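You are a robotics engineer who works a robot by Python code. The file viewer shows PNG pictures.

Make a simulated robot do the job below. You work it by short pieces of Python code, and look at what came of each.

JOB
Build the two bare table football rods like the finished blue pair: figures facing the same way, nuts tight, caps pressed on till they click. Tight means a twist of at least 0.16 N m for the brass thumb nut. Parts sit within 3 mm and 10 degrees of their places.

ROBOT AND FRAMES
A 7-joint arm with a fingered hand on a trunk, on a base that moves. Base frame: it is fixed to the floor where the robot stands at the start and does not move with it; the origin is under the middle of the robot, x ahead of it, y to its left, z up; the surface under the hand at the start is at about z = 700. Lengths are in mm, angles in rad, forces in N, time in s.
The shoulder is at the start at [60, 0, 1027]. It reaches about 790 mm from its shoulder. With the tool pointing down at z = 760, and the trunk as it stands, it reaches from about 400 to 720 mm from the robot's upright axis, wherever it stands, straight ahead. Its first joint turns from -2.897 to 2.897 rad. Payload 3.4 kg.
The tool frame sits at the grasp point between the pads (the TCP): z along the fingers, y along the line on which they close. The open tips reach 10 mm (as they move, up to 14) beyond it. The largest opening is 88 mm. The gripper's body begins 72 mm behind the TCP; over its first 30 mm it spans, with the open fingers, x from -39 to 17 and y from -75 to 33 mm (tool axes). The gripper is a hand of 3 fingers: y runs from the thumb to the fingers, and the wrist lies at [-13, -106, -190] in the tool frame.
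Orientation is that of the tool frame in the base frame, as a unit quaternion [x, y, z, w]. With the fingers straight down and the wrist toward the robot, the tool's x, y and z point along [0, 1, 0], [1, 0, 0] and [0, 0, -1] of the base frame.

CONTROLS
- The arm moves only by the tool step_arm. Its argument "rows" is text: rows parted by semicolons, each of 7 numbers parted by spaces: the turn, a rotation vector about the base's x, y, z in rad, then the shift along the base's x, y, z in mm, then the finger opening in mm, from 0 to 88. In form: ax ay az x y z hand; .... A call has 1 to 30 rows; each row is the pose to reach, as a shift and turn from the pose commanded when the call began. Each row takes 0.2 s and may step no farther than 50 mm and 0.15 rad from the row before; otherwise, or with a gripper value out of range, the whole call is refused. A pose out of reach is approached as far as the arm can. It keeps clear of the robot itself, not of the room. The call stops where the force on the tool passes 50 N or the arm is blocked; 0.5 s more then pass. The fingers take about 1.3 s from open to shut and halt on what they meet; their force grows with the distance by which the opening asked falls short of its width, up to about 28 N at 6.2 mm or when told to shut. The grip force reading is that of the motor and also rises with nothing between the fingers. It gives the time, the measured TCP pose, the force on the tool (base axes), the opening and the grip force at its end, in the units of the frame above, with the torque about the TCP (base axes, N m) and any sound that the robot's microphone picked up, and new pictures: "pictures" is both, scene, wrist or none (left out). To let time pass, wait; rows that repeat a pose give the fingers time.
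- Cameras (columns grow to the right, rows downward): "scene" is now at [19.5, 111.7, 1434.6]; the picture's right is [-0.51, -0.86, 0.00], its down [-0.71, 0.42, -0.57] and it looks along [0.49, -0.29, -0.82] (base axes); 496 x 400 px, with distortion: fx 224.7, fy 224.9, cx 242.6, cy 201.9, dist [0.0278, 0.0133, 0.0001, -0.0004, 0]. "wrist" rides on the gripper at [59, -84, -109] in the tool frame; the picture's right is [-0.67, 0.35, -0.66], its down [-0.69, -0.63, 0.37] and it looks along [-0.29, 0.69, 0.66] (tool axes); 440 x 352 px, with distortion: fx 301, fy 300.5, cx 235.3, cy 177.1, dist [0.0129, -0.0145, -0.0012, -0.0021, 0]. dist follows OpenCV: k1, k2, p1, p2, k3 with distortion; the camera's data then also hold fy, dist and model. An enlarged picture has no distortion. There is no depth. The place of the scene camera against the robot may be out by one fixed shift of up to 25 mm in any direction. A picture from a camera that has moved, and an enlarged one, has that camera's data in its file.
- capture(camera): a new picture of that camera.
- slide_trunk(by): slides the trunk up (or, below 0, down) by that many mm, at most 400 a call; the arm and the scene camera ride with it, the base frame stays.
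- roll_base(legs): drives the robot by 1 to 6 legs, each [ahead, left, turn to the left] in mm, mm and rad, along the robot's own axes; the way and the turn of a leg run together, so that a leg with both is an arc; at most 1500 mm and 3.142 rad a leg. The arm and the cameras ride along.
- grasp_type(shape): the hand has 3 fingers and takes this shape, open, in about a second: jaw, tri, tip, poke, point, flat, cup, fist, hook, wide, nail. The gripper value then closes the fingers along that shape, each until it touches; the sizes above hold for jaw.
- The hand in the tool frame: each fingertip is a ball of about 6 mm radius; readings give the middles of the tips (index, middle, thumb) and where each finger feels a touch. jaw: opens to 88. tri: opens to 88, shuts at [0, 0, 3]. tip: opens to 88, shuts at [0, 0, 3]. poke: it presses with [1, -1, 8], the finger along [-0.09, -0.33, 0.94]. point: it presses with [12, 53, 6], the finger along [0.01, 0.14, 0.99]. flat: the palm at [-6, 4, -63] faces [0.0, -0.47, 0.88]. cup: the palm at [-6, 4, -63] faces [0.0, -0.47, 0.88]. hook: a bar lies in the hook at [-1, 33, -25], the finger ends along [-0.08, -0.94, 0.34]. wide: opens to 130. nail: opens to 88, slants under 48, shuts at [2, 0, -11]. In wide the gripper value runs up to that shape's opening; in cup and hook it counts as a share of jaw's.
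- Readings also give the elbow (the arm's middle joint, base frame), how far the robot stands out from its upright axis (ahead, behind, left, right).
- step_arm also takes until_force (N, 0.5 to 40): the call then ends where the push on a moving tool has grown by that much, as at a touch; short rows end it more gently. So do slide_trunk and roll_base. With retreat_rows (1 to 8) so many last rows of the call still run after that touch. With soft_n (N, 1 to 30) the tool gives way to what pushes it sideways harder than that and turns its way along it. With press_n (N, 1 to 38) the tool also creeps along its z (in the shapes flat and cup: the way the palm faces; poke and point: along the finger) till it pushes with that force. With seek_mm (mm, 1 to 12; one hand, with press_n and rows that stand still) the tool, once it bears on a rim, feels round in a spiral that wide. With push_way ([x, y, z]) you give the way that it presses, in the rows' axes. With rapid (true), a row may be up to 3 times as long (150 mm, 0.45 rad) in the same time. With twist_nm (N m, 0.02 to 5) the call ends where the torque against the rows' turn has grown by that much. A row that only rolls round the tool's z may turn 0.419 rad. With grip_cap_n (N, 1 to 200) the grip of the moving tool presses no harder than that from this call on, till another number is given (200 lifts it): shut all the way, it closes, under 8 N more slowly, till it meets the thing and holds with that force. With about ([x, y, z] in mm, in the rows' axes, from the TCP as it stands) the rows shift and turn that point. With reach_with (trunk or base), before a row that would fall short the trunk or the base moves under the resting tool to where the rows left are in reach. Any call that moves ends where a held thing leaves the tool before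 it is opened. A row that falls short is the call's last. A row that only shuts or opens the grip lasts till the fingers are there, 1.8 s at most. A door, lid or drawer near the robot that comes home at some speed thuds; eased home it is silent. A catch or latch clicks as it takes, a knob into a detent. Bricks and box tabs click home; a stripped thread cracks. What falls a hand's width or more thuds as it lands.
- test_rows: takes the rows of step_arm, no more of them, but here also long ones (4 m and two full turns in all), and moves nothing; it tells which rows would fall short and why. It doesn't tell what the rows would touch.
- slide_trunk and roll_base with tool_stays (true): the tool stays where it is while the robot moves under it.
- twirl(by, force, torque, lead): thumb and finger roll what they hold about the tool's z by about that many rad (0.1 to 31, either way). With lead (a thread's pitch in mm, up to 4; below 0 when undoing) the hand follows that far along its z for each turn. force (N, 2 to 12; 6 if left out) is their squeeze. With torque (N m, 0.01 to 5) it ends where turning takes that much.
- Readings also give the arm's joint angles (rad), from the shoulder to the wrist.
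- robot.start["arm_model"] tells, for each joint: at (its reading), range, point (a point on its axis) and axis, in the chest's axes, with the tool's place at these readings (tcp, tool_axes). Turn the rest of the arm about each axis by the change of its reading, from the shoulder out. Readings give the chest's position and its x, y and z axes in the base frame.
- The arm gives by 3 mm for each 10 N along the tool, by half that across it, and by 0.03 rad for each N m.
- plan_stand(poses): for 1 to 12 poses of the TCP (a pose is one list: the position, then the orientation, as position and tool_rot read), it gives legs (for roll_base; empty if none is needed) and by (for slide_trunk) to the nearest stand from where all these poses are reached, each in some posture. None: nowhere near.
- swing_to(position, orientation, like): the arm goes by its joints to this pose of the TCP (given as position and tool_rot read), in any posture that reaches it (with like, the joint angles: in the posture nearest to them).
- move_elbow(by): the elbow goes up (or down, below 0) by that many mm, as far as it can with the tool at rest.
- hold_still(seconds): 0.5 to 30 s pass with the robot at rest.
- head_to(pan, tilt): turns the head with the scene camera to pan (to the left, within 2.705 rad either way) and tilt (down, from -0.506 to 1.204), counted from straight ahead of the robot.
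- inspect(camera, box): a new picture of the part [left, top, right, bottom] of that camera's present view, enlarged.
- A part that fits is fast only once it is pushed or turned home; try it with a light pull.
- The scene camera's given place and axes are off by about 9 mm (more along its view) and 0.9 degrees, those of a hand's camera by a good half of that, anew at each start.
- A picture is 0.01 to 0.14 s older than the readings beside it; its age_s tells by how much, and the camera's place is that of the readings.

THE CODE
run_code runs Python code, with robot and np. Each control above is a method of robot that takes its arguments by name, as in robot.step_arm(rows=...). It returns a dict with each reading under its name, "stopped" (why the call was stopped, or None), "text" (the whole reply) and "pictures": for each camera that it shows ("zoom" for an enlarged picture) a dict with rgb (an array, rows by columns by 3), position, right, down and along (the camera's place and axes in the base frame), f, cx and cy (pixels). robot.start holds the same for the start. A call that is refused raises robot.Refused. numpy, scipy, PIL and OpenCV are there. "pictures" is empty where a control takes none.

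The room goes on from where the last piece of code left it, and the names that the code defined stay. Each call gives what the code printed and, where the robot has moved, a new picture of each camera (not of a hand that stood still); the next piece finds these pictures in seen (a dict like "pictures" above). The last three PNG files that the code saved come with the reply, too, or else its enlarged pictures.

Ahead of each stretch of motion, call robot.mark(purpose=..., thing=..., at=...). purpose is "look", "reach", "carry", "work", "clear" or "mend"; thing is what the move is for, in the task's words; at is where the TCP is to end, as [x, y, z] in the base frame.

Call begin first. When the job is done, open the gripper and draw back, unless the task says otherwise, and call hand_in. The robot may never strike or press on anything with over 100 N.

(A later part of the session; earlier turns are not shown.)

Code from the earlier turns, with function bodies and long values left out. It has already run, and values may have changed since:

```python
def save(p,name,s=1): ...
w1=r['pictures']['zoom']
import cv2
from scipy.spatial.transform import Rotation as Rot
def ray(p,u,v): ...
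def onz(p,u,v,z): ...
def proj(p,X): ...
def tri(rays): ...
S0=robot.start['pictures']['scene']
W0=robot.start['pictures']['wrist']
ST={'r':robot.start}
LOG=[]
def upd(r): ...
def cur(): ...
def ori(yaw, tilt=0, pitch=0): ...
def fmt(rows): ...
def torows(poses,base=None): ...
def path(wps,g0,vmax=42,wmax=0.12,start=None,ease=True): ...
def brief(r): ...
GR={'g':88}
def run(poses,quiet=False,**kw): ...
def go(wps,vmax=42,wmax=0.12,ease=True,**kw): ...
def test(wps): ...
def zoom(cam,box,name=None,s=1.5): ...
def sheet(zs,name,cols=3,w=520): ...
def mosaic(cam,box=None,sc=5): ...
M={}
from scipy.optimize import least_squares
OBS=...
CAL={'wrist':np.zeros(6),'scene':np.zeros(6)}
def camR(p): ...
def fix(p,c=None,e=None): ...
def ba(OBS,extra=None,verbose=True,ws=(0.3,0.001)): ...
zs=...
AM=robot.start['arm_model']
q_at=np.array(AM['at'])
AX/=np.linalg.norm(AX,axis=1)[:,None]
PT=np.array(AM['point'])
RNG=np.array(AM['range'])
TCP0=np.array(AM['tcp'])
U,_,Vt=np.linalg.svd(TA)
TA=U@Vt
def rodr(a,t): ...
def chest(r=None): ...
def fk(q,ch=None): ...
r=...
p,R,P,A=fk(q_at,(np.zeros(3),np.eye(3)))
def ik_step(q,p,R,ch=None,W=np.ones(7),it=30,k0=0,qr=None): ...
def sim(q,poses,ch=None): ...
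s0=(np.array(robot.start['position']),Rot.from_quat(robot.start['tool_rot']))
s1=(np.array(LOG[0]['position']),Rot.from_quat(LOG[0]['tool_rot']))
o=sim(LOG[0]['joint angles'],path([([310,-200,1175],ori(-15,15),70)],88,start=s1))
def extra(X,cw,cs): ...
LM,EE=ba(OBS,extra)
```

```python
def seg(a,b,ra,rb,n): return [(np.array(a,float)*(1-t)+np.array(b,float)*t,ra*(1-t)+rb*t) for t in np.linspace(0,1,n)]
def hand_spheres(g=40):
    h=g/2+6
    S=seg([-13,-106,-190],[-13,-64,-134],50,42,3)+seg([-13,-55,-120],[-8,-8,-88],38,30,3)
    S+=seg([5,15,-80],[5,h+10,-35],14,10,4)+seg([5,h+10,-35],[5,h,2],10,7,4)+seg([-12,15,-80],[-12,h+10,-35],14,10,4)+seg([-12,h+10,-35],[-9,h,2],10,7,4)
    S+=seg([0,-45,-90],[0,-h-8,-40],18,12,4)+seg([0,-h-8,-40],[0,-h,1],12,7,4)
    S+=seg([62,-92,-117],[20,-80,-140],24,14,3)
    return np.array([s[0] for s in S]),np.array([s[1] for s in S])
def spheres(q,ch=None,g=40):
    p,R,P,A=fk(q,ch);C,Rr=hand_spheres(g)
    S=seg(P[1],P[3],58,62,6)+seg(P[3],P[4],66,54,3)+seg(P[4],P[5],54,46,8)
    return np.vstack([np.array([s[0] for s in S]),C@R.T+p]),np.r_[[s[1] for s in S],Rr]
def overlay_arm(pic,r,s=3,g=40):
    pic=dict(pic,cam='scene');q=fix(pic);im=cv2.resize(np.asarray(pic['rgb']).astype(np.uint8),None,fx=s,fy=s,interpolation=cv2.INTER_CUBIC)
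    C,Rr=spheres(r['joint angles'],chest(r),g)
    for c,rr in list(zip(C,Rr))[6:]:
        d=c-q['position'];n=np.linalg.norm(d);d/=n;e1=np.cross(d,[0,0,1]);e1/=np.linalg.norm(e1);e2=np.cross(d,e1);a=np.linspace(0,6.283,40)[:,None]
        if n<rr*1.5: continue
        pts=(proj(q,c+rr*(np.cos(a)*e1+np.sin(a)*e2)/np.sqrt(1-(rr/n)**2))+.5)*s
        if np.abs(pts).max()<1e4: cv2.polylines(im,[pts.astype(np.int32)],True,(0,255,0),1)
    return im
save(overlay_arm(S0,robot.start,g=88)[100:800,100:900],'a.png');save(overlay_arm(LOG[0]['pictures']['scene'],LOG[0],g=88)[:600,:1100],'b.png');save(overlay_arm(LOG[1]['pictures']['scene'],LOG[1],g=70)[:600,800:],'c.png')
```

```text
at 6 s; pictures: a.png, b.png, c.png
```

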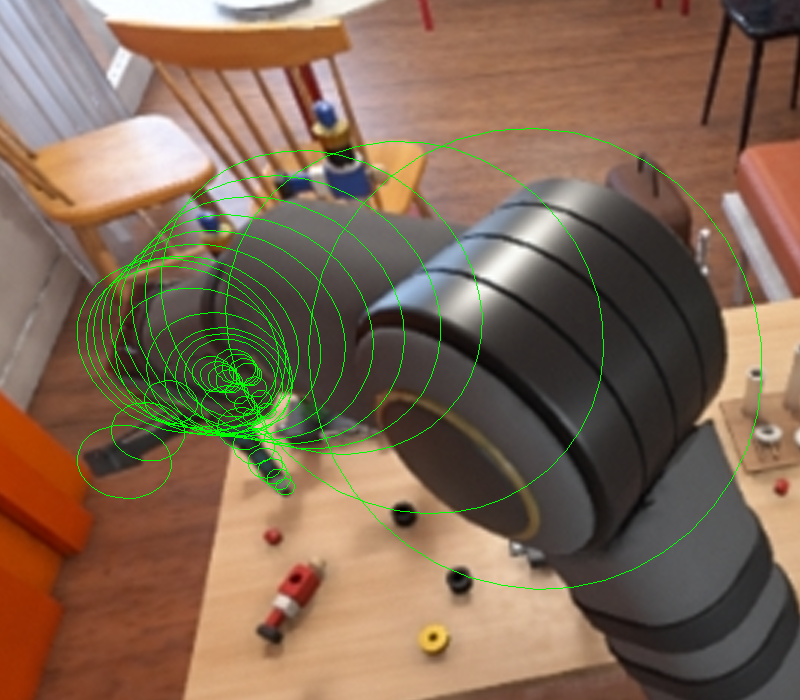

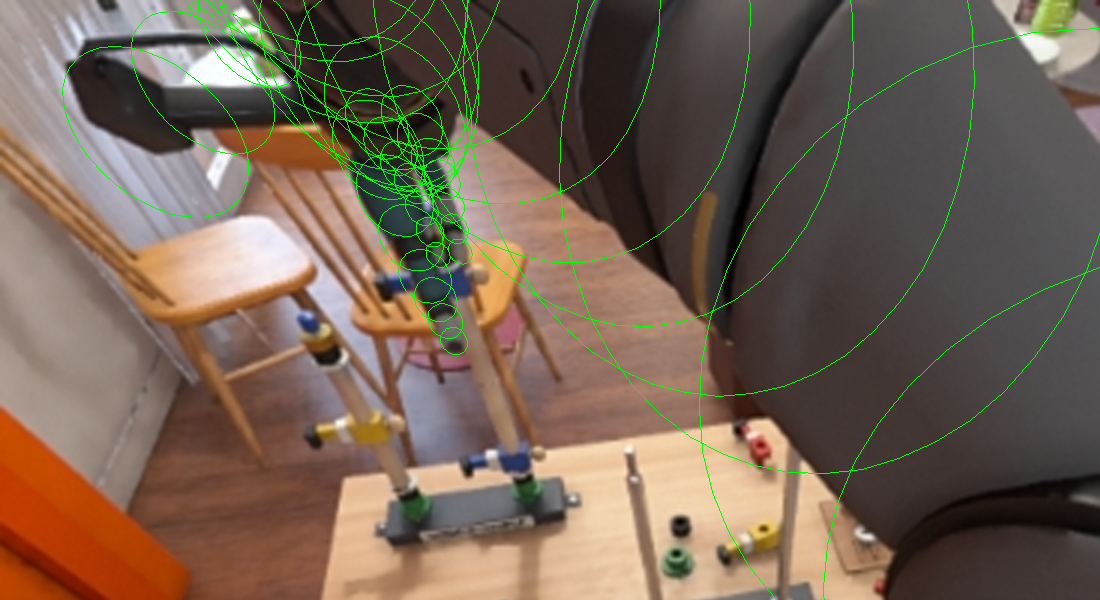

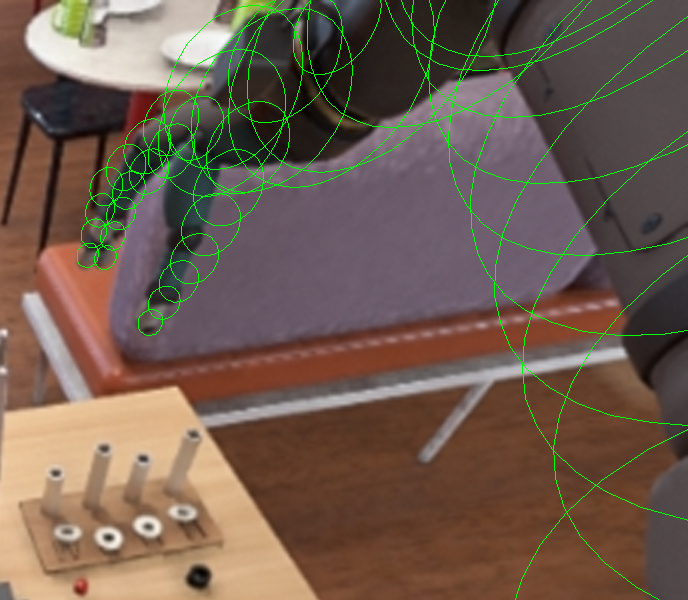

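```python
def hand_spheres(g=40):
    h=g/2+6
    S=seg([-13,-106,-190],[-13,-64,-134],46,38,3)+seg([-13,-55,-120],[-8,-8,-88],34,27,3)
    S+=seg([5,15,-80],[5,h+10,-35],13,10,4)+seg([5,h+10,-35],[5,h,2],10,6,4)+seg([-12,15,-80],[-12,h+10,-35],13,10,4)+seg([-12,h+10,-35],[-9,h,2],10,6,4)
    S+=seg([0,-35,-90],[0,-h-6,-40],18,12,4)+seg([0,-h-6,-40],[0,-h,1],12,6,4)
    S+=seg([63,-93,-120],[20,-85,-145],26,18,3)
    return np.array([s[0] for s in S]),np.array([s[1] for s in S])
HS={}
def spheres(q,ch=None,g=40):
    p,R,P,A=fk(q,ch);g=int(g)
    if g not in HS: HS[g]=hand_spheres(g)
    C,Rr=HS[g]
    S=seg(P[1],P[3],54,58,6)+seg(P[3],P[4],64,50,4)+seg(P[4],P[5],50,43,9)
    return np.vstack([np.array([s[0] for s in S]),C@R.T+p]),np.r_[[s[1] for s in S],Rr]
TH=np.radians(-19.4);N_=np.array([np.cos(TH),np.sin(TH),0]);T_=np.array([-np.sin(TH),np.cos(TH),0]);UP=np.array([0,0,1.])
def nt(p): return np.array([np.dot(p,N_),np.dot(p,T_),p[2]])
def xyz(n,t,z): return n*N_+t*T_+z*UP
OB={'RS':([449.2,-40.4,700],[449.2,-40.4,1002],8),'RT':([400,-182,700],[400,-182,1092],8),
 'mS':([795,156,700],[795,156,1010],20),'mT':([745,15,700],[745,15,1100],20),'mf1':([736,-13,1037],[770,88,1037],20),'mf2':([736,-13,797],[770,88,797],20),'mf3':([785,128,872],[820,230,872],20)}
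def segd(C,a,b):
    a=np.array(a,float);b=np.array(b,float);d=b-a;t=np.clip((C-a)@d/(d@d+1e-9),0,1);return np.linalg.norm(C-a-t[:,None]*d,axis=1)
def clear(q,ch=None,g=40,skip=(),ob=None):
    C,Rr=spheres(q,ch,g);best=(1e9,None,None)
    for k,(a,b,r) in (ob or OB).items():
        if k in skip: continue
        d=segd(C,a,b)-Rr-r;i=d.argmin()
        if d[i]<best[0]: best=(round(float(d[i]),1),k,int(i))
    return best
def swivel(q,ch=None):
    p,R,P,A=fk(q,ch);u=P[5]-P[1];u/=np.linalg.norm(u);e=P[3]-P[1];e-=u*(e@u);up=UP-u*u[2];up/=np.linalg.norm(up);l=np.cross(up,u)
    return np.degrees(np.arctan2(e@l,e@up))
def seedq(p,R,ch):
    w=np.array(p)+R@np.array([-13,-106,-190.]);d=ch[1].T@(w-ch[0])-np.array([60,0,0]);az=np.arctan2(d[1],d[0])
    best=None
    for j5,j7 in ((0,0),(-1,1.2),(1,-1.2),(-1.5,2),(1.5,-2)):
        q,e=ik_step([-az,0.5,0,1.5,j5,0.8,j7],np.array(p,float),R,ch,W=np.array([1,1,200,1,1,1,1.]),it=60)
        if e<0.5 and (best is None or np.abs(q[4:]).sum()<np.abs(best[0][4:]).sum()): best=(q,e)
    return best if best else (q,e)
def stand(dn,dt,dz=0,hd=0): return (np.array([0,0,1026.3+dz])+xyz(dn,dt,0),Rot.from_euler('z',hd,degrees=True).as_matrix())
for st in [(0,0,0),(0,0,90),(0,130,90),(100,0,90),(100,80,90),(130,80,90),(130,130,90)]:
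    ch=stand(*st);print('stand',st)
    for name,p,yaws in (('g1',[544,-111,720],range(-150,150,20)),('C',[597,-145,712],range(-150,150,20)),('ye',[516,-230,720],[-8]),('r2',[658,-314,720],[-95])):
        out=[]
        for y in yaws:
            q,e=seedq(p,ori(y,35).as_matrix(),ch)
            if e<0.5: out.append((clear(q,ch),y,q.round(1).tolist()))
        out.sort(key=lambda a:-a[0][0]);print('  ',name,out[:2])
```

```text
stand (0, 0, 0)
   g1 [((-12.1, 'RS', 51), -70, [0.0, 0.9, -0.1, 2.0, 0.5, -0.6, 0.8]), ((-28.7, 'RT', 13), 10, [0.6, 1.2, 0.0, 1.3, 1.2, 0.9, -1.4])]
   C [((-12.7, 'RS', 16), -70, [0.0, 1.0, -0.2, 1.7, 0.5, -0.4, 0.8]), ((-30.6, 'RT', 11), 10, [0.6, 1.5, 0.0, 0.7, 1.0, 1.0, -1.1])]
   ye [((22.4, 'RT', 49), -8, [0.8, 1.2, 0.0, 1.3, 1.2, 0.9, -1.4])]
   r2 [((-14.5, 'RT', 11), -95, [0.4, 1.4, -0.0, 0.8, -1.3, 0.5, 2.5])]
stand (0, 0, 90)
   g1 [((-12.1, 'RS', 51), -70, [0.1, 1.2, -0.1, 1.7, 0.5, -0.7, 0.9]), ((-24.8, 'RT', 12), 10, [0.6, 1.5, 0.1, 1.0, 1.1, 0.9, -1.5])]
   C [((-6.0, 'RS', 12), -130, [-0.0, 1.8, -0.0, 0.4, -0.9, 1.2, 3.0]), ((-9.2, 'RS', 16), -70, [0.2, 1.3, -0.1, 1.5, 0.5, -0.5, 0.7])]
   ye [((22.4, 'RT', 49), -8, [0.8, 1.5, 0.1, 1.0, 1.2, 0.8, -1.4])]
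   r2 []
stand (0, 130, 90)
   g1 [((40.2, 'RS', 24), -150, [0.2, 1.5, -0.0, 1.0, -0.9, 1.1, -3.0]), ((-9.8, 'RS', 49), -50, [0.7, 1.3, 0.0, 1.7, 2.6, 0.7, -2.1])]
   C [((1.6, 'RT', 19), -50, [0.7, 1.4, 0.0, 1.3, 2.4, 0.5, -1.9]), ((-8.1, 'RS', 19), -70, [0.7, 1.4, 0.2, 1.4, 0.1, -0.5, 0.5])]
   ye []
   r2 []
stand (100, 0, 90)
   g1 [((34.4, 'RS', 11), -150, [-0.2, 1.4, -0.0, 1.3, -0.8, 1.2, -2.7]), ((24.3, 'RS', 23), -130, [-0.2, 1.3, -0.0, 1.6, -1.1, 0.9, -2.6])]
   C [((-20.9, 'RS', 13), -70, [0.1, 1.2, -0.1, 1.9, 0.4, -0.8, 1.0]), ((-31.2, 'RT', 7), 10, [0.7, 1.4, 0.1, 1.2, 1.2, 0.8, -1.6])]
   ye [((22.4, 'RT', 49), -8, [1.2, 1.3, 0.4, 1.6, -2.1, -0.6, 1.4])]
   r2 []
stand (100, 80, 90)
   g1 [((40.2, 'RS', 24), -150, [-0.0, 1.3, -0.0, 1.5, -0.9, 1.0, -2.6]), ((-9.8, 'RS', 49), -50, [0.6, 1.2, 0.0, 2.1, 2.8, 1.0, -2.3])]
   C [((-2.1, 'RT', 9), -50, [0.6, 1.2, 0.0, 1.8, 2.7, 0.8, -2.2]), ((-8.1, 'RS', 19), -70, [0.6, 1.2, 0.1, 1.9, 0.1, -0.9, 0.7])]
   ye [((22.4, 'RT', 49), -8, [1.1, 1.4, 0.1, 1.3, 1.1, 0.9, -1.7])]
   r2 [((28.1, 'RT', 7), -95, [0.5, 1.4, -0.2, 1.3, 0.8, -0.4, 0.6])]
stand (130, 80, 90)
   g1 [((40.2, 'RS', 24), -150, [-0.0, 1.3, -0.0, 1.6, -1.0, 1.0, -2.6]), ((-3.3, 'RT', 6), 70, [0.6, 1.6, 0.0, 0.7, 0.5, 1.5, -1.8])]
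   C [((50.1, 'mT', 19), -150, [0.0, 1.4, -0.0, 1.3, -0.9, 1.1, -2.7]), ((-5.8, 'RT', 8), -50, [0.6, 1.2, 0.0, 1.9, 2.7, 0.9, -2.3])]
   ye [((22.4, 'RT', 49), -8, [1.2, 1.3, 0.1, 1.4, 1.1, 0.9, -1.8])]
   r2 [((26.2, 'RT', 7), -95, [0.5, 1.3, -0.1, 1.4, 0.6, -0.5, 0.7])]
stand (130, 130, 90)
   g1 [((40.2, 'RS', 24), -150, [0.1, 1.2, -0.0, 1.7, -1.1, 0.9, -2.5]), ((-8.7, 'RT', 7), 50, [0.8, 1.6, 0.0, 0.9, 0.6, 1.4, -1.8])]
   C [((50.1, 'mT', 19), -150, [0.2, 1.4, -0.0, 1.4, -1.1, 1.0, -2.7]), ((-1.1, 'RT', 9), -50, [0.8, 1.2, 0.0, 1.9, 2.5, 0.8, -2.3])]
   ye [((5.0, 'RT', 7), -8, [1.2, 1.4, 0.1, 1.2, 1.0, 1.0, -1.7])]
   r2 [((33.8, 'RT', 7), -95, [0.6, 1.4, -0.1, 1.3, 0.5, -0.4, 0.7])]
at 6 s; pictures: none, as the robot has not moved
```

```python
LU=np.linalg.norm(PT[3]-PT[1]);LF=np.linalg.norm(PT[5]-PT[3]);WT=np.array([-12.7,-105.9,-189.8])
def geo(p,R,ch,sw,g=40):
    S=ch[0]+ch[1]@PT[1];W=np.array(p)+R@WT;u=W-S;d=np.linalg.norm(u);u/=d
    if d>LU+LF-8 or d<185: return None
    up=UP-u*u[2];up/=np.linalg.norm(up);l=np.cross(up,u);a=(LU*LU-LF*LF+d*d)/(2*d);h=np.sqrt(LU*LU-a*a)
    E=S+u*a+h*(np.cos(np.radians(sw))*up+np.sin(np.radians(sw))*l);f=(W-E)/LF
    j6=np.arccos(f@(R@np.array([0,.6,.8])))
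    if g not in HS: HS[g]=hand_spheres(g)
    C,Rr=HS[g];L=seg(S,E,54,58,6)+seg(E,E+105*f,64,50,4)+seg(E+105*f,W,50,43,9)
    return np.vstack([np.array([s[0] for s in L]),C@R.T+p]),np.r_[[s[1] for s in L],Rr],j6,d
def cl2(C,Rr):
    best=(1e9,)
    for k,(a,b,r) in OB.items():
        d=segd(C,a,b)-Rr-r;i=d.argmin()
        if d[i]<best[0]: best=(round(float(d[i])),k,int(i))
    return best
for st in [(0,0,0),(0,100,0),(60,100,0),(80,80,90),(100,100,90),(130,100,90)]:
    ch=stand(*st);print('stand',st)
    for name,p,yaws,tilts in (('g1',[544,-111,720],range(-150,60,5),(35,)),('g1',[544,-111,720],range(-150,60,5),(-40,)),('C',[597,-145,712],range(-135,60,5),(35,)),('C',[597,-145,712],range(-135,60,5),(0,)),('ye',[516,-230,720],[-8],(30,35,45)),('r2',[658,-314,720],[-95],(30,35,45))):
        o=[]
        for sws in ((0,),(-30,-15,15,30)):
            out=[]
            for y in yaws:
                for ti in tilts:
                    for sw in sws:
                        G=geo(p,ori(y,ti).as_matrix(),ch,sw)
                        if G is not None and G[2]<1.9: out.append((cl2(G[0],G[1]),y,ti,sw,round(float(G[2]),2),int(G[3])))
            out.sort(key=lambda a:-a[0][0]);o+=out[:1]
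        print('  ',name,o)
```

```text
stand (0, 0, 0)
   g1 [((24, 'RS', 13), -135, 35, 0, 1.23, 502), ((40, 'RS', 24), -150, 35, 30, 1.41, 541)]
   g1 [((20, 'RS', 13), -40, -40, 0, 1.08, 500), ((46, 'RS', 14), -40, -40, 30, 0.91, 500)]
   C [((19, 'RS', 19), -60, 35, 0, 0.34, 430), ((18, 'RS', 13), -130, 35, 30, 1.12, 539)]
   C [((19, 'RS', 14), -15, 0, 0, 0.09, 466), ((17, 'RS', 13), -5, 0, 15, 0.31, 471)]
   ye [((43, 'RT', 49), -8, 45, 0, 1.08, 518), ((43, 'RT', 49), -8, 45, -30, 0.92, 518)]
   r2 [((-14, 'RT', 11), -95, 30, 0, 0.62, 559), ((6, 'RT', 11), -95, 30, 30, 0.56, 559)]
stand (0, 100, 0)
   g1 [((40, 'RS', 24), -150, 35, 0, 1.28, 510), ((40, 'RS', 24), -150, 35, 15, 1.21, 510)]
   g1 [((39, 'RS', 13), -45, -40, 0, 0.98, 482), ((68, 'RS', 13), -55, -40, 30, 0.98, 508)]
   C [((20, 'RS', 11), -135, 35, 0, 1.12, 527), ((48, 'RS', 13), -135, 35, 30, 1.0, 527)]
   C [((15, 'RS', 13), -5, 0, 0, 0.33, 481), ((19, 'RT', 13), -20, 0, -30, 0.25, 470)]
   ye [((22, 'RT', 49), -8, 35, 0, 1.13, 545), ((22, 'RT', 49), -8, 35, -30, 1.03, 545)]
   r2 [((10, 'RT', 12), -95, 35, 0, 0.43, 563), ((13, 'RS', 9), -95, 35, 15, 0.4, 563)]
stand (60, 100, 0)
   g1 [((39, 'RS', 11), -150, 35, 0, 1.17, 455), ((40, 'RS', 24), -150, 35, 15, 1.07, 455)]
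   g1 [((37, 'RS', 11), -50, -40, 0, 1.0, 440), ((77, 'RS', 13), -60, -40, 30, 0.93, 465)]
   C [((18, 'RS', 11), -135, 35, 0, 1.03, 471), ((61, 'RS', 13), -135, 35, 30, 0.83, 471)]
   C [((17, 'RT', 14), 0, 0, 0, 0.35, 430), ((30, 'RS', 11), -105, 0, 30, 0.89, 491)]
   ye [((35, 'RT', 9), -8, 45, 0, 1.25, 525), ((43, 'RT', 49), -8, 45, -30, 1.12, 525)]
   r2 [((15, 'RS', 8), -95, 30, 0, 0.36, 515), ((-3, 'RT', 9), -95, 30, -15, 0.47, 515)]
stand (80, 80, 90)
   g1 [((40, 'RS', 24), -150, 35, 0, 1.12, 482), ((40, 'RS', 24), -150, 35, 15, 1.03, 482)]
   g1 [((39, 'RS', 12), -50, -40, 0, 0.99, 467), ((74, 'RS', 12), -55, -40, 30, 0.84, 479)]
   C [((20, 'RS', 11), -135, 35, 0, 1.0, 497), ((55, 'RS', 11), -135, 35, 30, 0.83, 497)]
   C [((20, 'RS', 13), -10, 0, 0, 0.29, 434), ((31, 'RS', 11), -105, 0, 30, 0.82, 506)]
   ye [((32, 'RT', 8), -8, 45, 0, 1.19, 538), ((43, 'RT', 49), -8, 45, -30, 1.07, 538)]
   r2 [((9, 'RT', 8), -95, 30, 0, 0.36, 526), ((15, 'RS', 8), -95, 30, 15, 0.27, 526)]
stand (100, 100, 90)
   g1 [((40, 'RS', 24), -150, 35, 0, 1.06, 461), ((40, 'RS', 24), -150, 35, 15, 0.96, 461)]
   g1 [((48, 'RS', 11), -65, -40, 0, 1.1, 480), ((81, 'RS', 48), -60, -40, 30, 0.84, 469)]
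   C [((31, 'RS', 11), -135, 35, 0, 0.95, 477), ((67, 'mf2', 49), -135, 35, 30, 0.75, 477)]
   C [((29, 'RS', 11), -115, 0, 0, 0.99, 502), ((47, 'mf2', 49), -115, 0, 30, 0.88, 502)]
   ye [((22, 'RT', 7), -8, 45, 0, 1.22, 537), ((43, 'RT', 49), -8, 45, -30, 1.1, 537)]
   r2 [((16, 'RT', 8), -95, 30, 0, 0.34, 513), ((20, 'RS', 8), -95, 30, 15, 0.23, 513)]
stand (130, 100, 90)
   g1 [((40, 'RS', 24), -150, 35, 0, 1.01, 437), ((40, 'RS', 24), -150, 35, 15, 0.9, 437)]
   g1 [((59, 'RS', 11), -70, -40, 0, 1.11, 466), ((81, 'RS', 48), -60, -40, 30, 0.78, 444)]
   C [((42, 'RS', 11), -135, 35, 0, 0.93, 452), ((70, 'mf2', 49), -130, 35, 30, 0.62, 441)]
   C [((48, 'RS', 9), -130, 0, 0, 1.08, 500), ((52, 'mT', 19), -125, 0, 15, 0.96, 492)]
   ye [((9, 'RT', 6), -8, 45, 0, 1.2, 519), ((43, 'RT', 49), -8, 45, -30, 1.06, 519)]
   r2 [((16, 'RT', 7), -95, 30, 0, 0.37, 488), ((38, 'RS', 9), -95, 30, 15, 0.26, 488)]
at 6 s; pictures: none, as the robot has not moved
```

```python
for st in [(100,-200,0),(100,-300,0),(130,-300,0),(130,-300,90),(130,-380,0),(130,-380,90),(80,-380,0)]:
    ch=stand(*st);print('stand',st)
    for name,p,yaws,tilts in (('g1',[544,-111,720],range(-100,100,5),(35,)),('C',[597,-145,712],range(-100,100,5),(35,)),('ye',[516,-230,720],[-8],(35,)),('r2',[658,-314,720],[-95],(35,))):
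        o=[]
        for sws in ((0,),(-30,-15,15,30)):
            out=[]
            for y in yaws:
                for ti in tilts:
                    for sw in sws:
                        G=geo(p,ori(y,ti).as_matrix(),ch,sw)
                        if G is not None and G[2]<1.9: out.append((cl2(G[0],G[1]),y,ti,sw,round(float(G[2]),2),int(G[3])))
            out.sort(key=lambda a:-a[0][0]);o+=out[:1]
        print('  ',name,o)
for n,(u,v,z) in dict(cap1=(226,857,714),cap2=(1069,774,714),D=(1263,754,717.7),g2=(1285,834,726),n1=(488,1027,712),n2=(1415,844,712),t2=(1106,547,820),t3=(1170,565,783),t4=(1252,525,820),wa1=(1045,687,716),wa2=(1113,696,718),c1=(73,1205,700),c2=(1535,920,700),c3=(1226,448,700),c4=(180,600,700),leg=(1240,1100,300)).items():
    LM[n]=onz(fix(M['s2']),u,v,z)
for n in LM: print(n,LM[n],nt(LM[n]))
save(LOG[1]['pictures']['scene'],'a.png',2.5)
```

```text
stand (100, -200, 0)
   g1 [((14, 'RT', 8), 25, 35, 0, 0.79, 441), ((59, 'RT', 9), 50, 35, -30, 0.98, 506)]
   C [((25, 'RT', 7), 20, 35, 0, 0.8, 485), ((81, 'RT', 11), 25, 35, -30, 0.69, 497)]
   ye [((22, 'RT', 49), -8, 35, 0, 0.68, 362), ((22, 'RT', 49), -8, 35, -30, 0.33, 362)]
   r2 [((-34, 'RT', 8), -95, 35, 0, 0.75, 487), ((15, 'RT', 11), -95, 35, -30, 1.0, 487)]
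stand (100, -300, 0)
   g1 [((45, 'RT', 11), 45, 35, 0, 0.99, 525), ((69, 'RT', 11), 55, 35, -30, 1.1, 551)]
   C [((67, 'RT', 8), 40, 35, 0, 1.08, 562), ((95, 'RT', 11), 35, 35, -30, 0.87, 549)]
   ye [((22, 'RT', 49), -8, 35, 0, 0.57, 375), ((22, 'RT', 49), -8, 35, -30, 0.31, 375)]
   r2 [((-7, 'RT', 11), -95, 35, 0, 0.93, 531), ((23, 'RT', 12), -95, 35, -30, 1.11, 531)]
stand (130, -300, 0)
   g1 [((47, 'RT', 9), 40, 35, 0, 0.85, 486), ((80, 'RT', 9), 60, 35, -30, 1.08, 538)]
   C [((68, 'RT', 8), 35, 35, 0, 0.89, 523), ((107, 'RT', 49), 40, 35, -30, 0.86, 536)]
   ye [((22, 'RT', 49), -8, 35, 0, 0.62, 349), ((22, 'RT', 49), -8, 35, -30, 0.39, 349)]
   r2 [((-2, 'RT', 9), -95, 35, 0, 0.91, 508), ((35, 'RT', 12), -95, 35, -30, 1.13, 508)]
stand (130, -300, 90)
   g1 [((46, 'RT', 8), 45, 35, 0, 0.91, 534), ((70, 'RT', 9), 55, 35, -30, 1.02, 559)]
   C [((68, 'RT', 8), 35, 35, 0, 0.9, 558), ((95, 'RT', 8), 35, 35, -30, 0.81, 558)]
   ye [((22, 'RT', 49), -8, 35, 0, 0.71, 398), ((22, 'RT', 49), -8, 35, -30, 0.5, 398)]
   r2 [((-2, 'RT', 9), -95, 35, 0, 0.9, 542), ((26, 'RT', 11), -95, 35, -30, 1.06, 542)]
stand (130, -380, 0)
   g1 [((70, 'RT', 11), 55, 35, 0, 1.12, 564), ((72, 'RT', 49), 55, 35, -30, 1.06, 564)]
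   C [((96, 'RT', 11), 35, 35, 0, 0.87, 556), ((100, 'RT', 49), 35, 35, -30, 0.79, 556)]
   ye [((22, 'RT', 49), -8, 35, 0, 0.5, 379), ((22, 'RT', 49), -8, 35, -30, 0.38, 379)]
   r2 [((16, 'RT', 12), -95, 35, 0, 1.11, 555), ((34, 'RT', 13), -95, 35, -30, 1.23, 555)]
stand (130, -380, 90)
   g1 [((50, 'RT', 49), 40, 35, 0, 0.81, 558), ((50, 'RT', 49), 40, 35, -30, 0.73, 558)]
   C [((87, 'RT', 49), 25, 35, 0, 0.69, 566), ((87, 'RT', 49), 25, 35, -30, 0.63, 566)]
   ye [((22, 'RT', 49), -8, 35, 0, 0.59, 424), ((22, 'RT', 49), -8, 35, -30, 0.47, 424)]
   r2 []
stand (80, -380, 0)
   g1 [((50, 'RT', 49), 40, 35, 0, 0.96, 565), ((50, 'RT', 49), 40, 35, -30, 0.9, 565)]
   C [((78, 'RT', 13), 20, 35, 0, 0.71, 561), ((82, 'RT', 49), 20, 35, -30, 0.64, 561)]
   ye [((22, 'RT', 49), -8, 35, 0, 0.42, 419), ((22, 'RT', 49), -8, 35, -30, 0.23, 419)]
   r2 []
A [581.4 116.5 717.7] [509.7 303.  717.7]
B [456.5  92.9 717.7] [399.7 239.2 717.7]
C [ 596.8 -145.4  717.7] [611.2  61.1 717.7]
RS [ 449.2  -40.4 1008.4] [ 437.1  111.1 1008.4]
RT [ 399.9 -182.1 1098.6] [ 437.7  -38.9 1098.6]
bL [468.4  13.7 706.5] [437.3 168.5 706.5]
bR [ 380.6 -235.8  706.5] [437.3 -96.  706.5]
g1 [ 544.  -111.3  726.1] [550.1  75.7 726.1]
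hh [ 736.2  -13.5 1036.9] [ 698.9  231.8 1036.9]
hl [735.4 -13.  796.6] [697.9 232.  796.6]
hr1 [564.4 229.8 713.2] [456.  404.2 713.2]
hr2 [ 629.4 -311.9  713.2] [697.3 -85.1 713.2]
hy [784.9 128.1 871.6] [697.8 381.6 871.6]
mL [814.4 210.6 706.5] [698.2 469.2 706.5]
mR [726.2 -39.1 706.5] [697.9 204.4 706.5]
r1 [543.7 253.4 730.6] [428.7 419.7 730.6]
r2 [ 657.7 -314.4  730.6] [724.8 -78.1 730.6]
t1 [ 496.9 -359.4  782.6] [ 588.  -173.9  782.6]
wa3 [ 397.3 -450.8  718.8] [ 524.4 -293.2  718.8]
wa4 [ 394.3 -509.6  715.9] [ 541.1 -349.7  715.9]
ye [ 516.4 -230.4  730.6] [563.6 -45.8 730.6]
cap1 [633.1 264.1 714. ] [509.4 459.4 714. ]
cap2 [ 368.4 -316.3  714. ] [ 452.5 -176.   714. ]
D [ 303.9 -453.4  717.7] [ 437.2 -326.8  717.7]
g2 [ 237.6 -408.3  726. ] [ 359.7 -306.2  726. ]
n1 [403.7 146.3 712. ] [332.2 272.1 712. ]
n2 [ 186.3 -493.3  712. ] [ 339.6 -403.4  712. ]
t2 [ 471.4 -410.4  820. ] [ 581.  -230.5  820. ]
t3 [ 456.8 -472.7  783. ] [ 587.9 -294.1  783. ]
t4 [ 431.7 -521.5  820. ] [ 580.4 -348.5  820. ]
wa1 [ 447.7 -353.6  716. ] [ 539.7 -184.8  716. ]
wa2 [ 410.2 -392.9  718. ] [ 517.4 -234.3  718. ]
c1 [432.1 414.9 700. ] [269.7 534.8 700. ]
c2 [  99.7 -525.9  700. ] [ 268.8 -462.9  700. ]
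c3 [ 614.3 -707.4  700. ] [ 814.4 -463.2  700. ]
c4 [948.3 234.2 700. ] [816.6 535.9 700. ]
leg [ 161.3 -459.   300. ] [ 304.6 -379.4  300. ]
at 6 s; pictures: a.png
```

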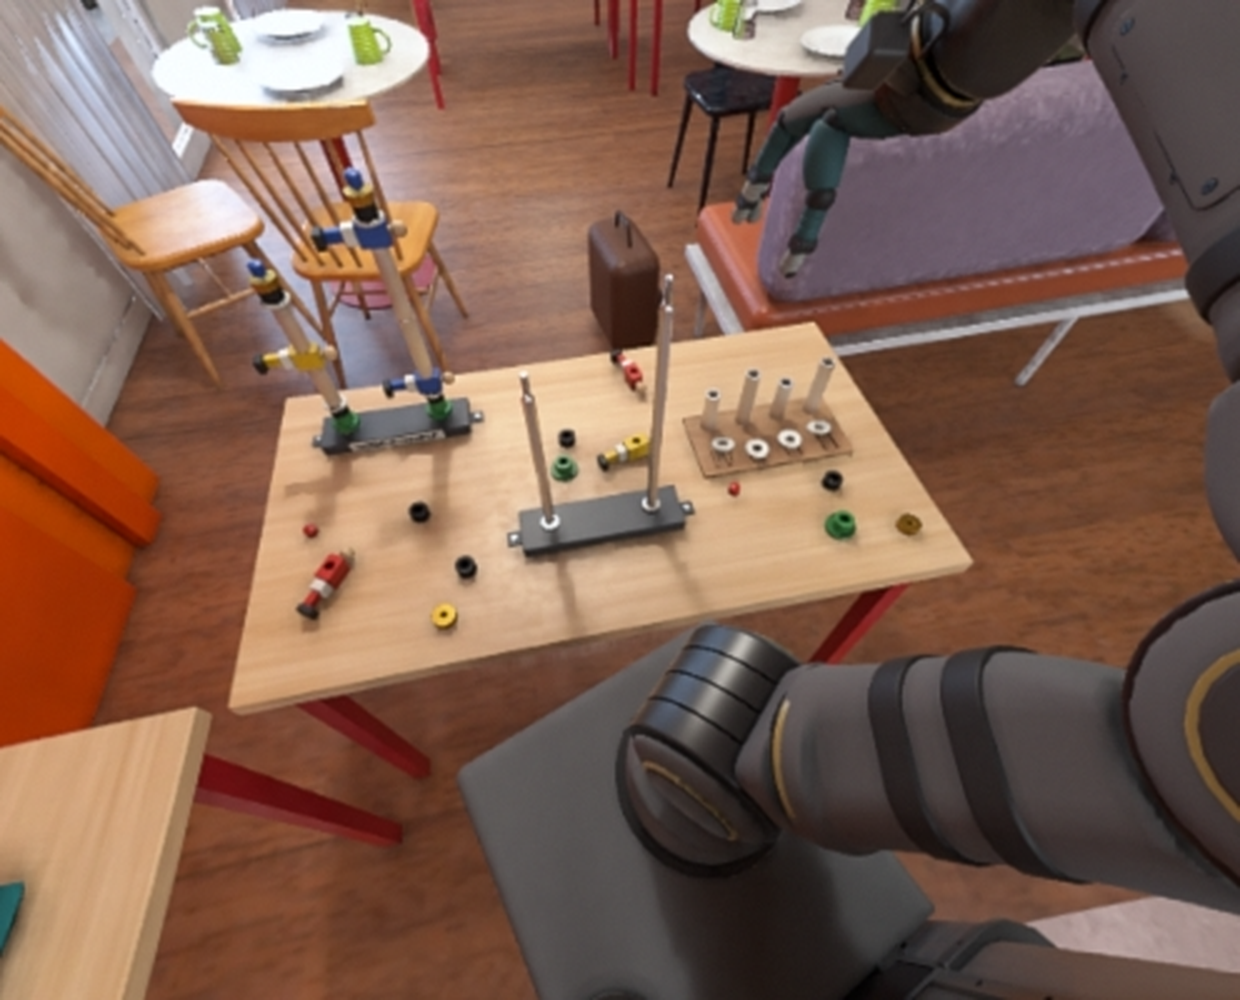

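```python
from scipy.ndimage import map_coordinates,gaussian_filter
def prep(p):
    if 'sm' not in p:
        im=np.sqrt(np.asarray(p['rgb']).astype(np.float32)+4)*16
        p['sm']=cv2.GaussianBlur(im,(0,0),0.9)
    return p['sm']
def basis(ax):
    ax=np.array(ax,float);ax/=np.linalg.norm(ax);e1=np.cross([0,1,0.001],ax);e1/=np.linalg.norm(e1);return e1,np.cross(ax,e1),ax
def contour(cam,c,ax,items,n=48):
    # items: ('c',r,h,part) part: all/front/back ; ('s',r,h0,h1) side lines. returns points and tangents
    e1,e2,ax=basis(ax);v=np.array(cam['position'])-c;a0=np.arctan2(v@e2,v@e1);dist=np.hypot(v@e1,v@e2);P=[];T=[]
    for it in items:
        if it[0]=='c':
            _,r,h,part=it;a={'all':np.linspace(0,2*np.pi,n,endpoint=False),'front':np.linspace(-1.35,1.35,n//2),'back':np.linspace(np.pi-1.35,np.pi+1.35,n//2)}[part]+a0
            P.append(c+h*ax+r*(np.cos(a)[:,None]*e1+np.sin(a)[:,None]*e2));T.append(-np.sin(a)[:,None]*e1+np.cos(a)[:,None]*e2)
        else:
            _,r,h0,h1=it[:4];m=it[4] if len(it)>4 else 8
            for s in (-1,1):
                a=a0+s*np.arccos(min(r/dist,1));P.append(c+np.linspace(h0,h1,m)[:,None]*ax+r*(np.cos(a)*e1+np.sin(a)*e2));T.append(np.tile(ax,(m,1)))
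    return np.vstack(P),np.vstack(T)
def efit(views,model,x0,free=None,ws=(8,5,3,2),prior=None,mask=None,thr=2.5):
    x=np.array(x0,float);free=list(range(len(x))) if free is None else free;cams=[fix(v) for v in views]
    for w in ws:
        data=[]
        for k,(v,cam) in enumerate(zip(views,cams)):
            P,T=model(cam,x);uv=proj(cam,P);t=proj(cam,P+T*0.05)-uv;t/=np.linalg.norm(t,axis=1)[:,None]+1e-12;nn=np.c_[-t[:,1],t[:,0]]
            s=np.arange(-w-1,w+1.01,0.25);Q=uv[:,None]+s[None,:,None]*nn[:,None];im=prep(v)
            pr=np.stack([map_coordinates(im[...,c],[Q[...,1],Q[...,0]],order=1,mode='nearest') for c in range(3)],-1)
            g=np.linalg.norm(pr[:,8:]-pr[:,:-8],axis=-1)/2;ss=s[4:-4];j=(g*np.exp(-0.5*(ss/(w*0.9))**2)).argmax(1);gm=g[np.arange(len(j)),j]
            ok=(gm>thr)&(j>0)&(j<len(ss)-1)&(uv[:,0]>3)&(uv[:,1]>3)&(uv[:,0]<im.shape[1]-3)&(uv[:,1]<im.shape[0]-3)
            if mask is not None: ok&=mask(k,cam,P,uv)
            data.append((uv+ss[j][:,None]*nn,nn,ok*np.sqrt(np.minimum(gm/10,1))))
        def res(y):
            xx=x.copy();xx[free]=y
            o=[((proj(cam,model(cam,xx)[0])-e)*nn).sum(1)*wt for cam,(e,nn,wt) in zip(cams,data)]
            o.append((y-x[free])*0.02)
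            if prior: o.append(prior(xx))
            return np.concatenate(o)
        s=least_squares(res,x[free],loss='cauchy',f_scale=max(0.5,w/4));x[free]=s.x
    r=res(s.x);return x,(round(float(np.median(np.abs(r[r!=0]))),2),int((r!=0).sum()),len(r))
def show(v,model,x,half=None,out=480,col=(0,255,255),extra=None):
    cam=fix(v);P=model(cam,x)[0] if callable(model) else np.atleast_2d(model);uv=np.atleast_2d(proj(cam,P));c=(uv.max(0)+uv.min(0))/2;half=half or max((uv.max(0)-uv.min(0)).max()*0.7,20);k=out/(2*half)
    im=cv2.warpAffine(np.asarray(v['rgb']).astype(np.uint8),np.array([[k,0,out/2-k*c[0]],[0,k,out/2-k*c[1]]]),(out,out),flags=cv2.INTER_CUBIC)
    for u in (uv-c)*k+out/2: cv2.circle(im,(int(u[0]*4),int(u[1]*4)),5,col,-1,cv2.LINE_AA,2)
    if extra is not None:
        for u in (np.atleast_2d(proj(cam,extra))-c)*k+out/2: cv2.circle(im,(int(u[0]*4),int(u[1]*4)),7,(255,0,255),-1,cv2.LINE_AA,2)
    return im
m_ring=lambda cam,x:contour(cam,x[:3],UP,[('c',x[3],0,'all'),('c',x[4],0,'all'),('c',x[3],-x[5],'front'),('s',x[3],-x[5]+2,-2)])
m_bush=lambda cam,x:contour(cam,x[:3],UP,[('c',x[3],0,'all'),('c',x[4],0,'all'),('c',x[5],-x[6],'front'),('c',x[5],-x[7],'front')])
m_tube=lambda cam,x:contour(cam,x[:3],UP,[('c',x[3],0,'all'),('c',x[4],0,'all'),('c',x[3],-x[5],'front'),('s',x[3],-x[5]+2,-2,20)])
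ims=[]
V=[M['s1'],M['w1'],M['w2']]
x,e=efit(V,m_ring,[*LM['C'],13.5,7,18]);print('C',x,e);ims+=[show(v,m_ring,x) for v in V]
x,e=efit(V,m_bush,[*LM['g1'],12.5,7,21,19,26]);print('g1',x,e);ims+=[show(v,m_bush,x) for v in V]
V=[M['s2'],M['w2']]
x,e=efit(V,m_tube,[*LM['t1'],10,7.5,75]);print('t1',x,e);ims+=[show(v,m_tube,x) for v in V]
sheet(ims,'a.png',4,400)
```

```text
C [ 595.4 -144.6  719.7   14.2    7.9   17. ] (0.31, 408, 414)
g1 [ 542.6 -110.7  727.5   13.5    7.9   21.6   18.3   26.4] (0.33, 431, 440)
t1 [ 496.7 -359.3  783.4    8.     8.    80.4] (0.23, 289, 326)
at 6 s; pictures: a.png
```

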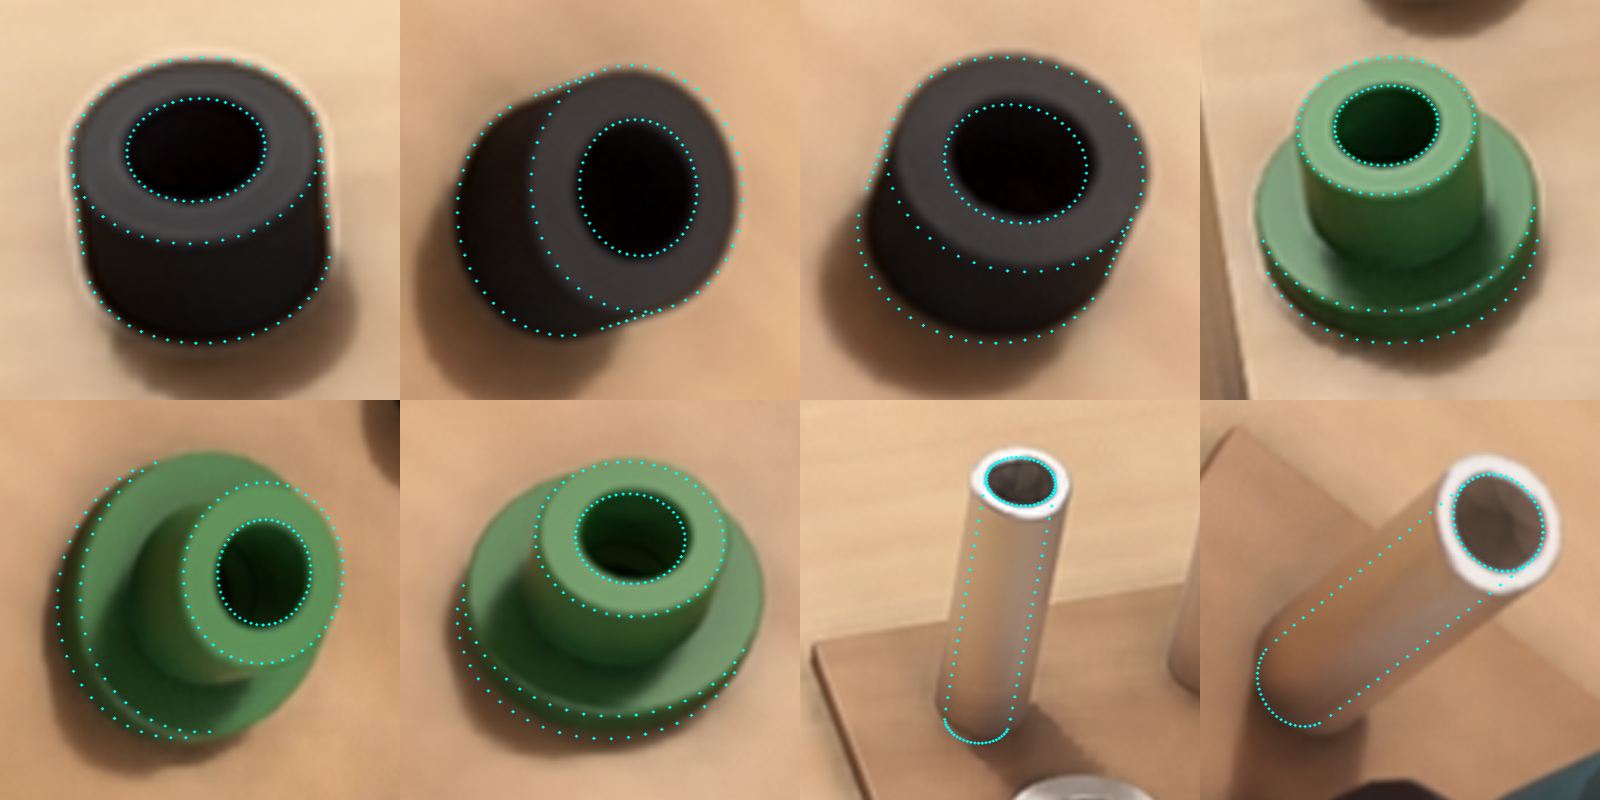

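```python
def check(wps,q=None,start=None,ch=None,g0=None,skip=(),vmax=42,wmax=0.12,verbose=True,poses=None):
    q=np.array(ST['r']['joint angles'] if q is None else q,float);ch=ch if ch is not None else chest()
    poses=poses or path(wps,GR['g'] if g0 is None else g0,vmax,wmax,start=start)
    worst=(1e9,);mm=9;me=0;dq=0;lo=1e9
    for i,(p,R,g) in enumerate(poses):
        q1,e=ik_step(q,np.array(p),R.as_matrix(),ch);dq=max(dq,np.abs(q1-q).max());q=q1;me=max(me,e)
        c=clear(q,ch,g,skip)
        if c[0]<worst[0]: worst=c+(i,)
        mm=min(mm,np.minimum(q-RNG[:,0],RNG[:,1]-q).min())
    if verbose: print('n',len(poses),'clear',worst,'margin %.2f err %.1f dq %.2f sw %.0f'%(mm,me,dq,swivel(q,ch)),'q',q.round(2).tolist())
    return q,(np.array(poses[-1][0]),poses[-1][1])
RS=LM['RS'];RT=LM['RT']
def at(p,z): return np.array([p[0],p[1],z],float)
for st in [(0,0,0),(70,100,0)]:
    ch=stand(*st);print(st);q=np.array(ST['r']['joint angles']);p,R,_,_=fk(q,ch);s=(p,Rot.from_matrix(R));Rp=ori(-19.4,35)
    for name,yaw,z in (('g2',-50,748),('D',-50,768),('wa3',-90,780)):
        P=LM[name];R=ori(yaw,35)
        q,s=check([(at(P,830),R,45),(at(P,718),R,45)],q,s,ch)
        q,s=check([(at(P,830),R,30),(xyz(420,-130,1110),Rp,30),(at(RT,1130),Rp,30)],q,s,ch)
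        q,s=check([(at(RT,z),Rp,30)],q,s,ch)
        q,s=check([(at(RT,z)+xyz(0,-60,40),Rp,45)],q,s,ch)
```

```text
(0, 0, 0)
n 15 clear (82.7, 'RT', 32, 0) margin 0.02 err 0.0 dq 0.12 sw -62 q [-0.82, -1.45, -2.16, 1.68, -0.35, 0.39, -0.58]
n 15 clear (24.1, 'RT', 40, 14) margin 0.08 err 0.0 dq 0.11 sw -43 q [-0.77, -0.61, -1.23, 1.79, 0.07, 0.97, -0.05]
n 11 clear (7.1, 'RT', 48, 10) margin 0.22 err 0.0 dq 0.13 sw -57 q [-1.29, -1.25, -2.18, 2.07, -0.26, 0.16, -0.56]
n 4 clear (25.1, 'RT', 32, 0) margin 0.23 err 0.0 dq 0.09 sw -57 q [-1.16, -1.19, -2.08, 1.97, -0.24, 0.39, -0.57]
n 11 clear (70.9, 'RT', 32, 0) margin 0.00 err 1.0 dq 0.10 sw -58 q [-1.12, -1.47, -2.2, 1.39, -0.19, 0.42, -0.59]
n 16 clear (24.1, 'RT', 40, 15) margin 0.05 err 0.0 dq 0.11 sw -36 q [-0.7, -0.51, -1.24, 1.79, 0.22, 0.98, -0.17]
n 11 clear (7.1, 'RT', 48, 10) margin 0.31 err 0.0 dq 0.12 sw -53 q [-1.29, -1.16, -2.16, 2.11, -0.04, 0.18, -0.71]
n 4 clear (25.1, 'RT', 32, 0) margin 0.33 err 0.0 dq 0.09 sw -51 q [-1.18, -1.08, -2.1, 1.99, -0.03, 0.41, -0.7]
n 15 clear (66.3, 'RT', 48, 0) margin 0.00 err 0.2 dq 0.14 sw -35 q [-1.62, -1.18, -2.52, 1.66, 0.33, -0.45, -0.08]
n 17 clear (24.1, 'RT', 40, 16) margin 0.01 err 0.0 dq 0.26 sw 19 q [-0.82, 0.29, -1.93, 1.79, 1.13, 1.42, -0.73]
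n 10 clear (7.1, 'RT', 48, 9) margin 0.38 err 0.0 dq 0.29 sw 35 q [0.17, 0.9, -0.77, 2.12, 1.91, 1.27, -1.71]
n 4 clear (25.1, 'RT', 32, 0) margin 0.46 err 0.0 dq 0.07 sw 37 q [0.27, 0.87, -0.88, 2.0, 1.74, 1.36, -1.61]
(70, 100, 0)
n 17 clear (38.1, 'RT', 32, 2) margin 0.00 err 3.8 dq 0.15 sw -54 q [-0.87, -1.47, -2.26, 1.23, -0.07, 0.77, -0.89]
n 15 clear (24.1, 'RT', 40, 14) margin 0.05 err 0.0 dq 0.13 sw -34 q [-0.46, -0.47, -1.38, 1.72, 0.37, 1.26, -0.49]
n 11 clear (7.1, 'RT', 48, 10) margin 0.30 err 0.0 dq 0.11 sw -49 q [-1.03, -1.17, -2.26, 2.0, 0.05, 0.46, -1.04]
n 4 clear (25.1, 'RT', 32, 0) margin 0.31 err 0.0 dq 0.09 sw -46 q [-1.02, -1.1, -2.23, 1.83, 0.07, 0.69, -1.0]
n 11 clear (70.9, 'RT', 32, 0) margin 0.00 err 10.5 dq 0.16 sw -40 q [-1.23, -1.47, -2.47, 0.91, 0.26, 0.83, -0.93]
n 16 clear (24.1, 'RT', 40, 15) margin 0.04 err 0.0 dq 0.16 sw 2 q [-0.65, 0.02, -1.94, 1.72, 0.88, 1.51, -0.84]
n 11 clear (7.1, 'RT', 48, 10) margin 0.20 err 0.0 dq 0.13 sw -38 q [-1.13, -0.99, -2.36, 2.03, 0.43, 0.52, -1.3]
n 4 clear (25.1, 'RT', 32, 0) margin 0.17 err 0.0 dq 0.09 sw -33 q [-1.14, -0.91, -2.39, 1.85, 0.41, 0.75, -1.21]
n 15 clear (66.3, 'RT', 48, 0) margin 0.08 err 0.0 dq 0.17 sw -53 q [-1.2, -1.38, -2.27, 1.53, 0.52, -0.26, -0.73]
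n 17 clear (24.1, 'RT', 40, 16) margin 0.00 err 0.7 dq 0.22 sw 1 q [-1.02, 0.01, -2.3, 1.72, 0.87, 1.5, -0.83]
n 10 clear (7.1, 'RT', 48, 9) margin 0.10 err 0.0 dq 0.14 sw -30 q [-1.24, -0.87, -2.47, 2.05, 0.67, 0.59, -1.45]
n 4 clear (25.1, 'RT', 32, 0) margin 0.03 err 0.0 dq 0.09 sw -25 q [-1.26, -0.8, -2.53, 1.86, 0.6, 0.82, -1.32]
at 6 s; pictures: none, as the robot has not moved
```

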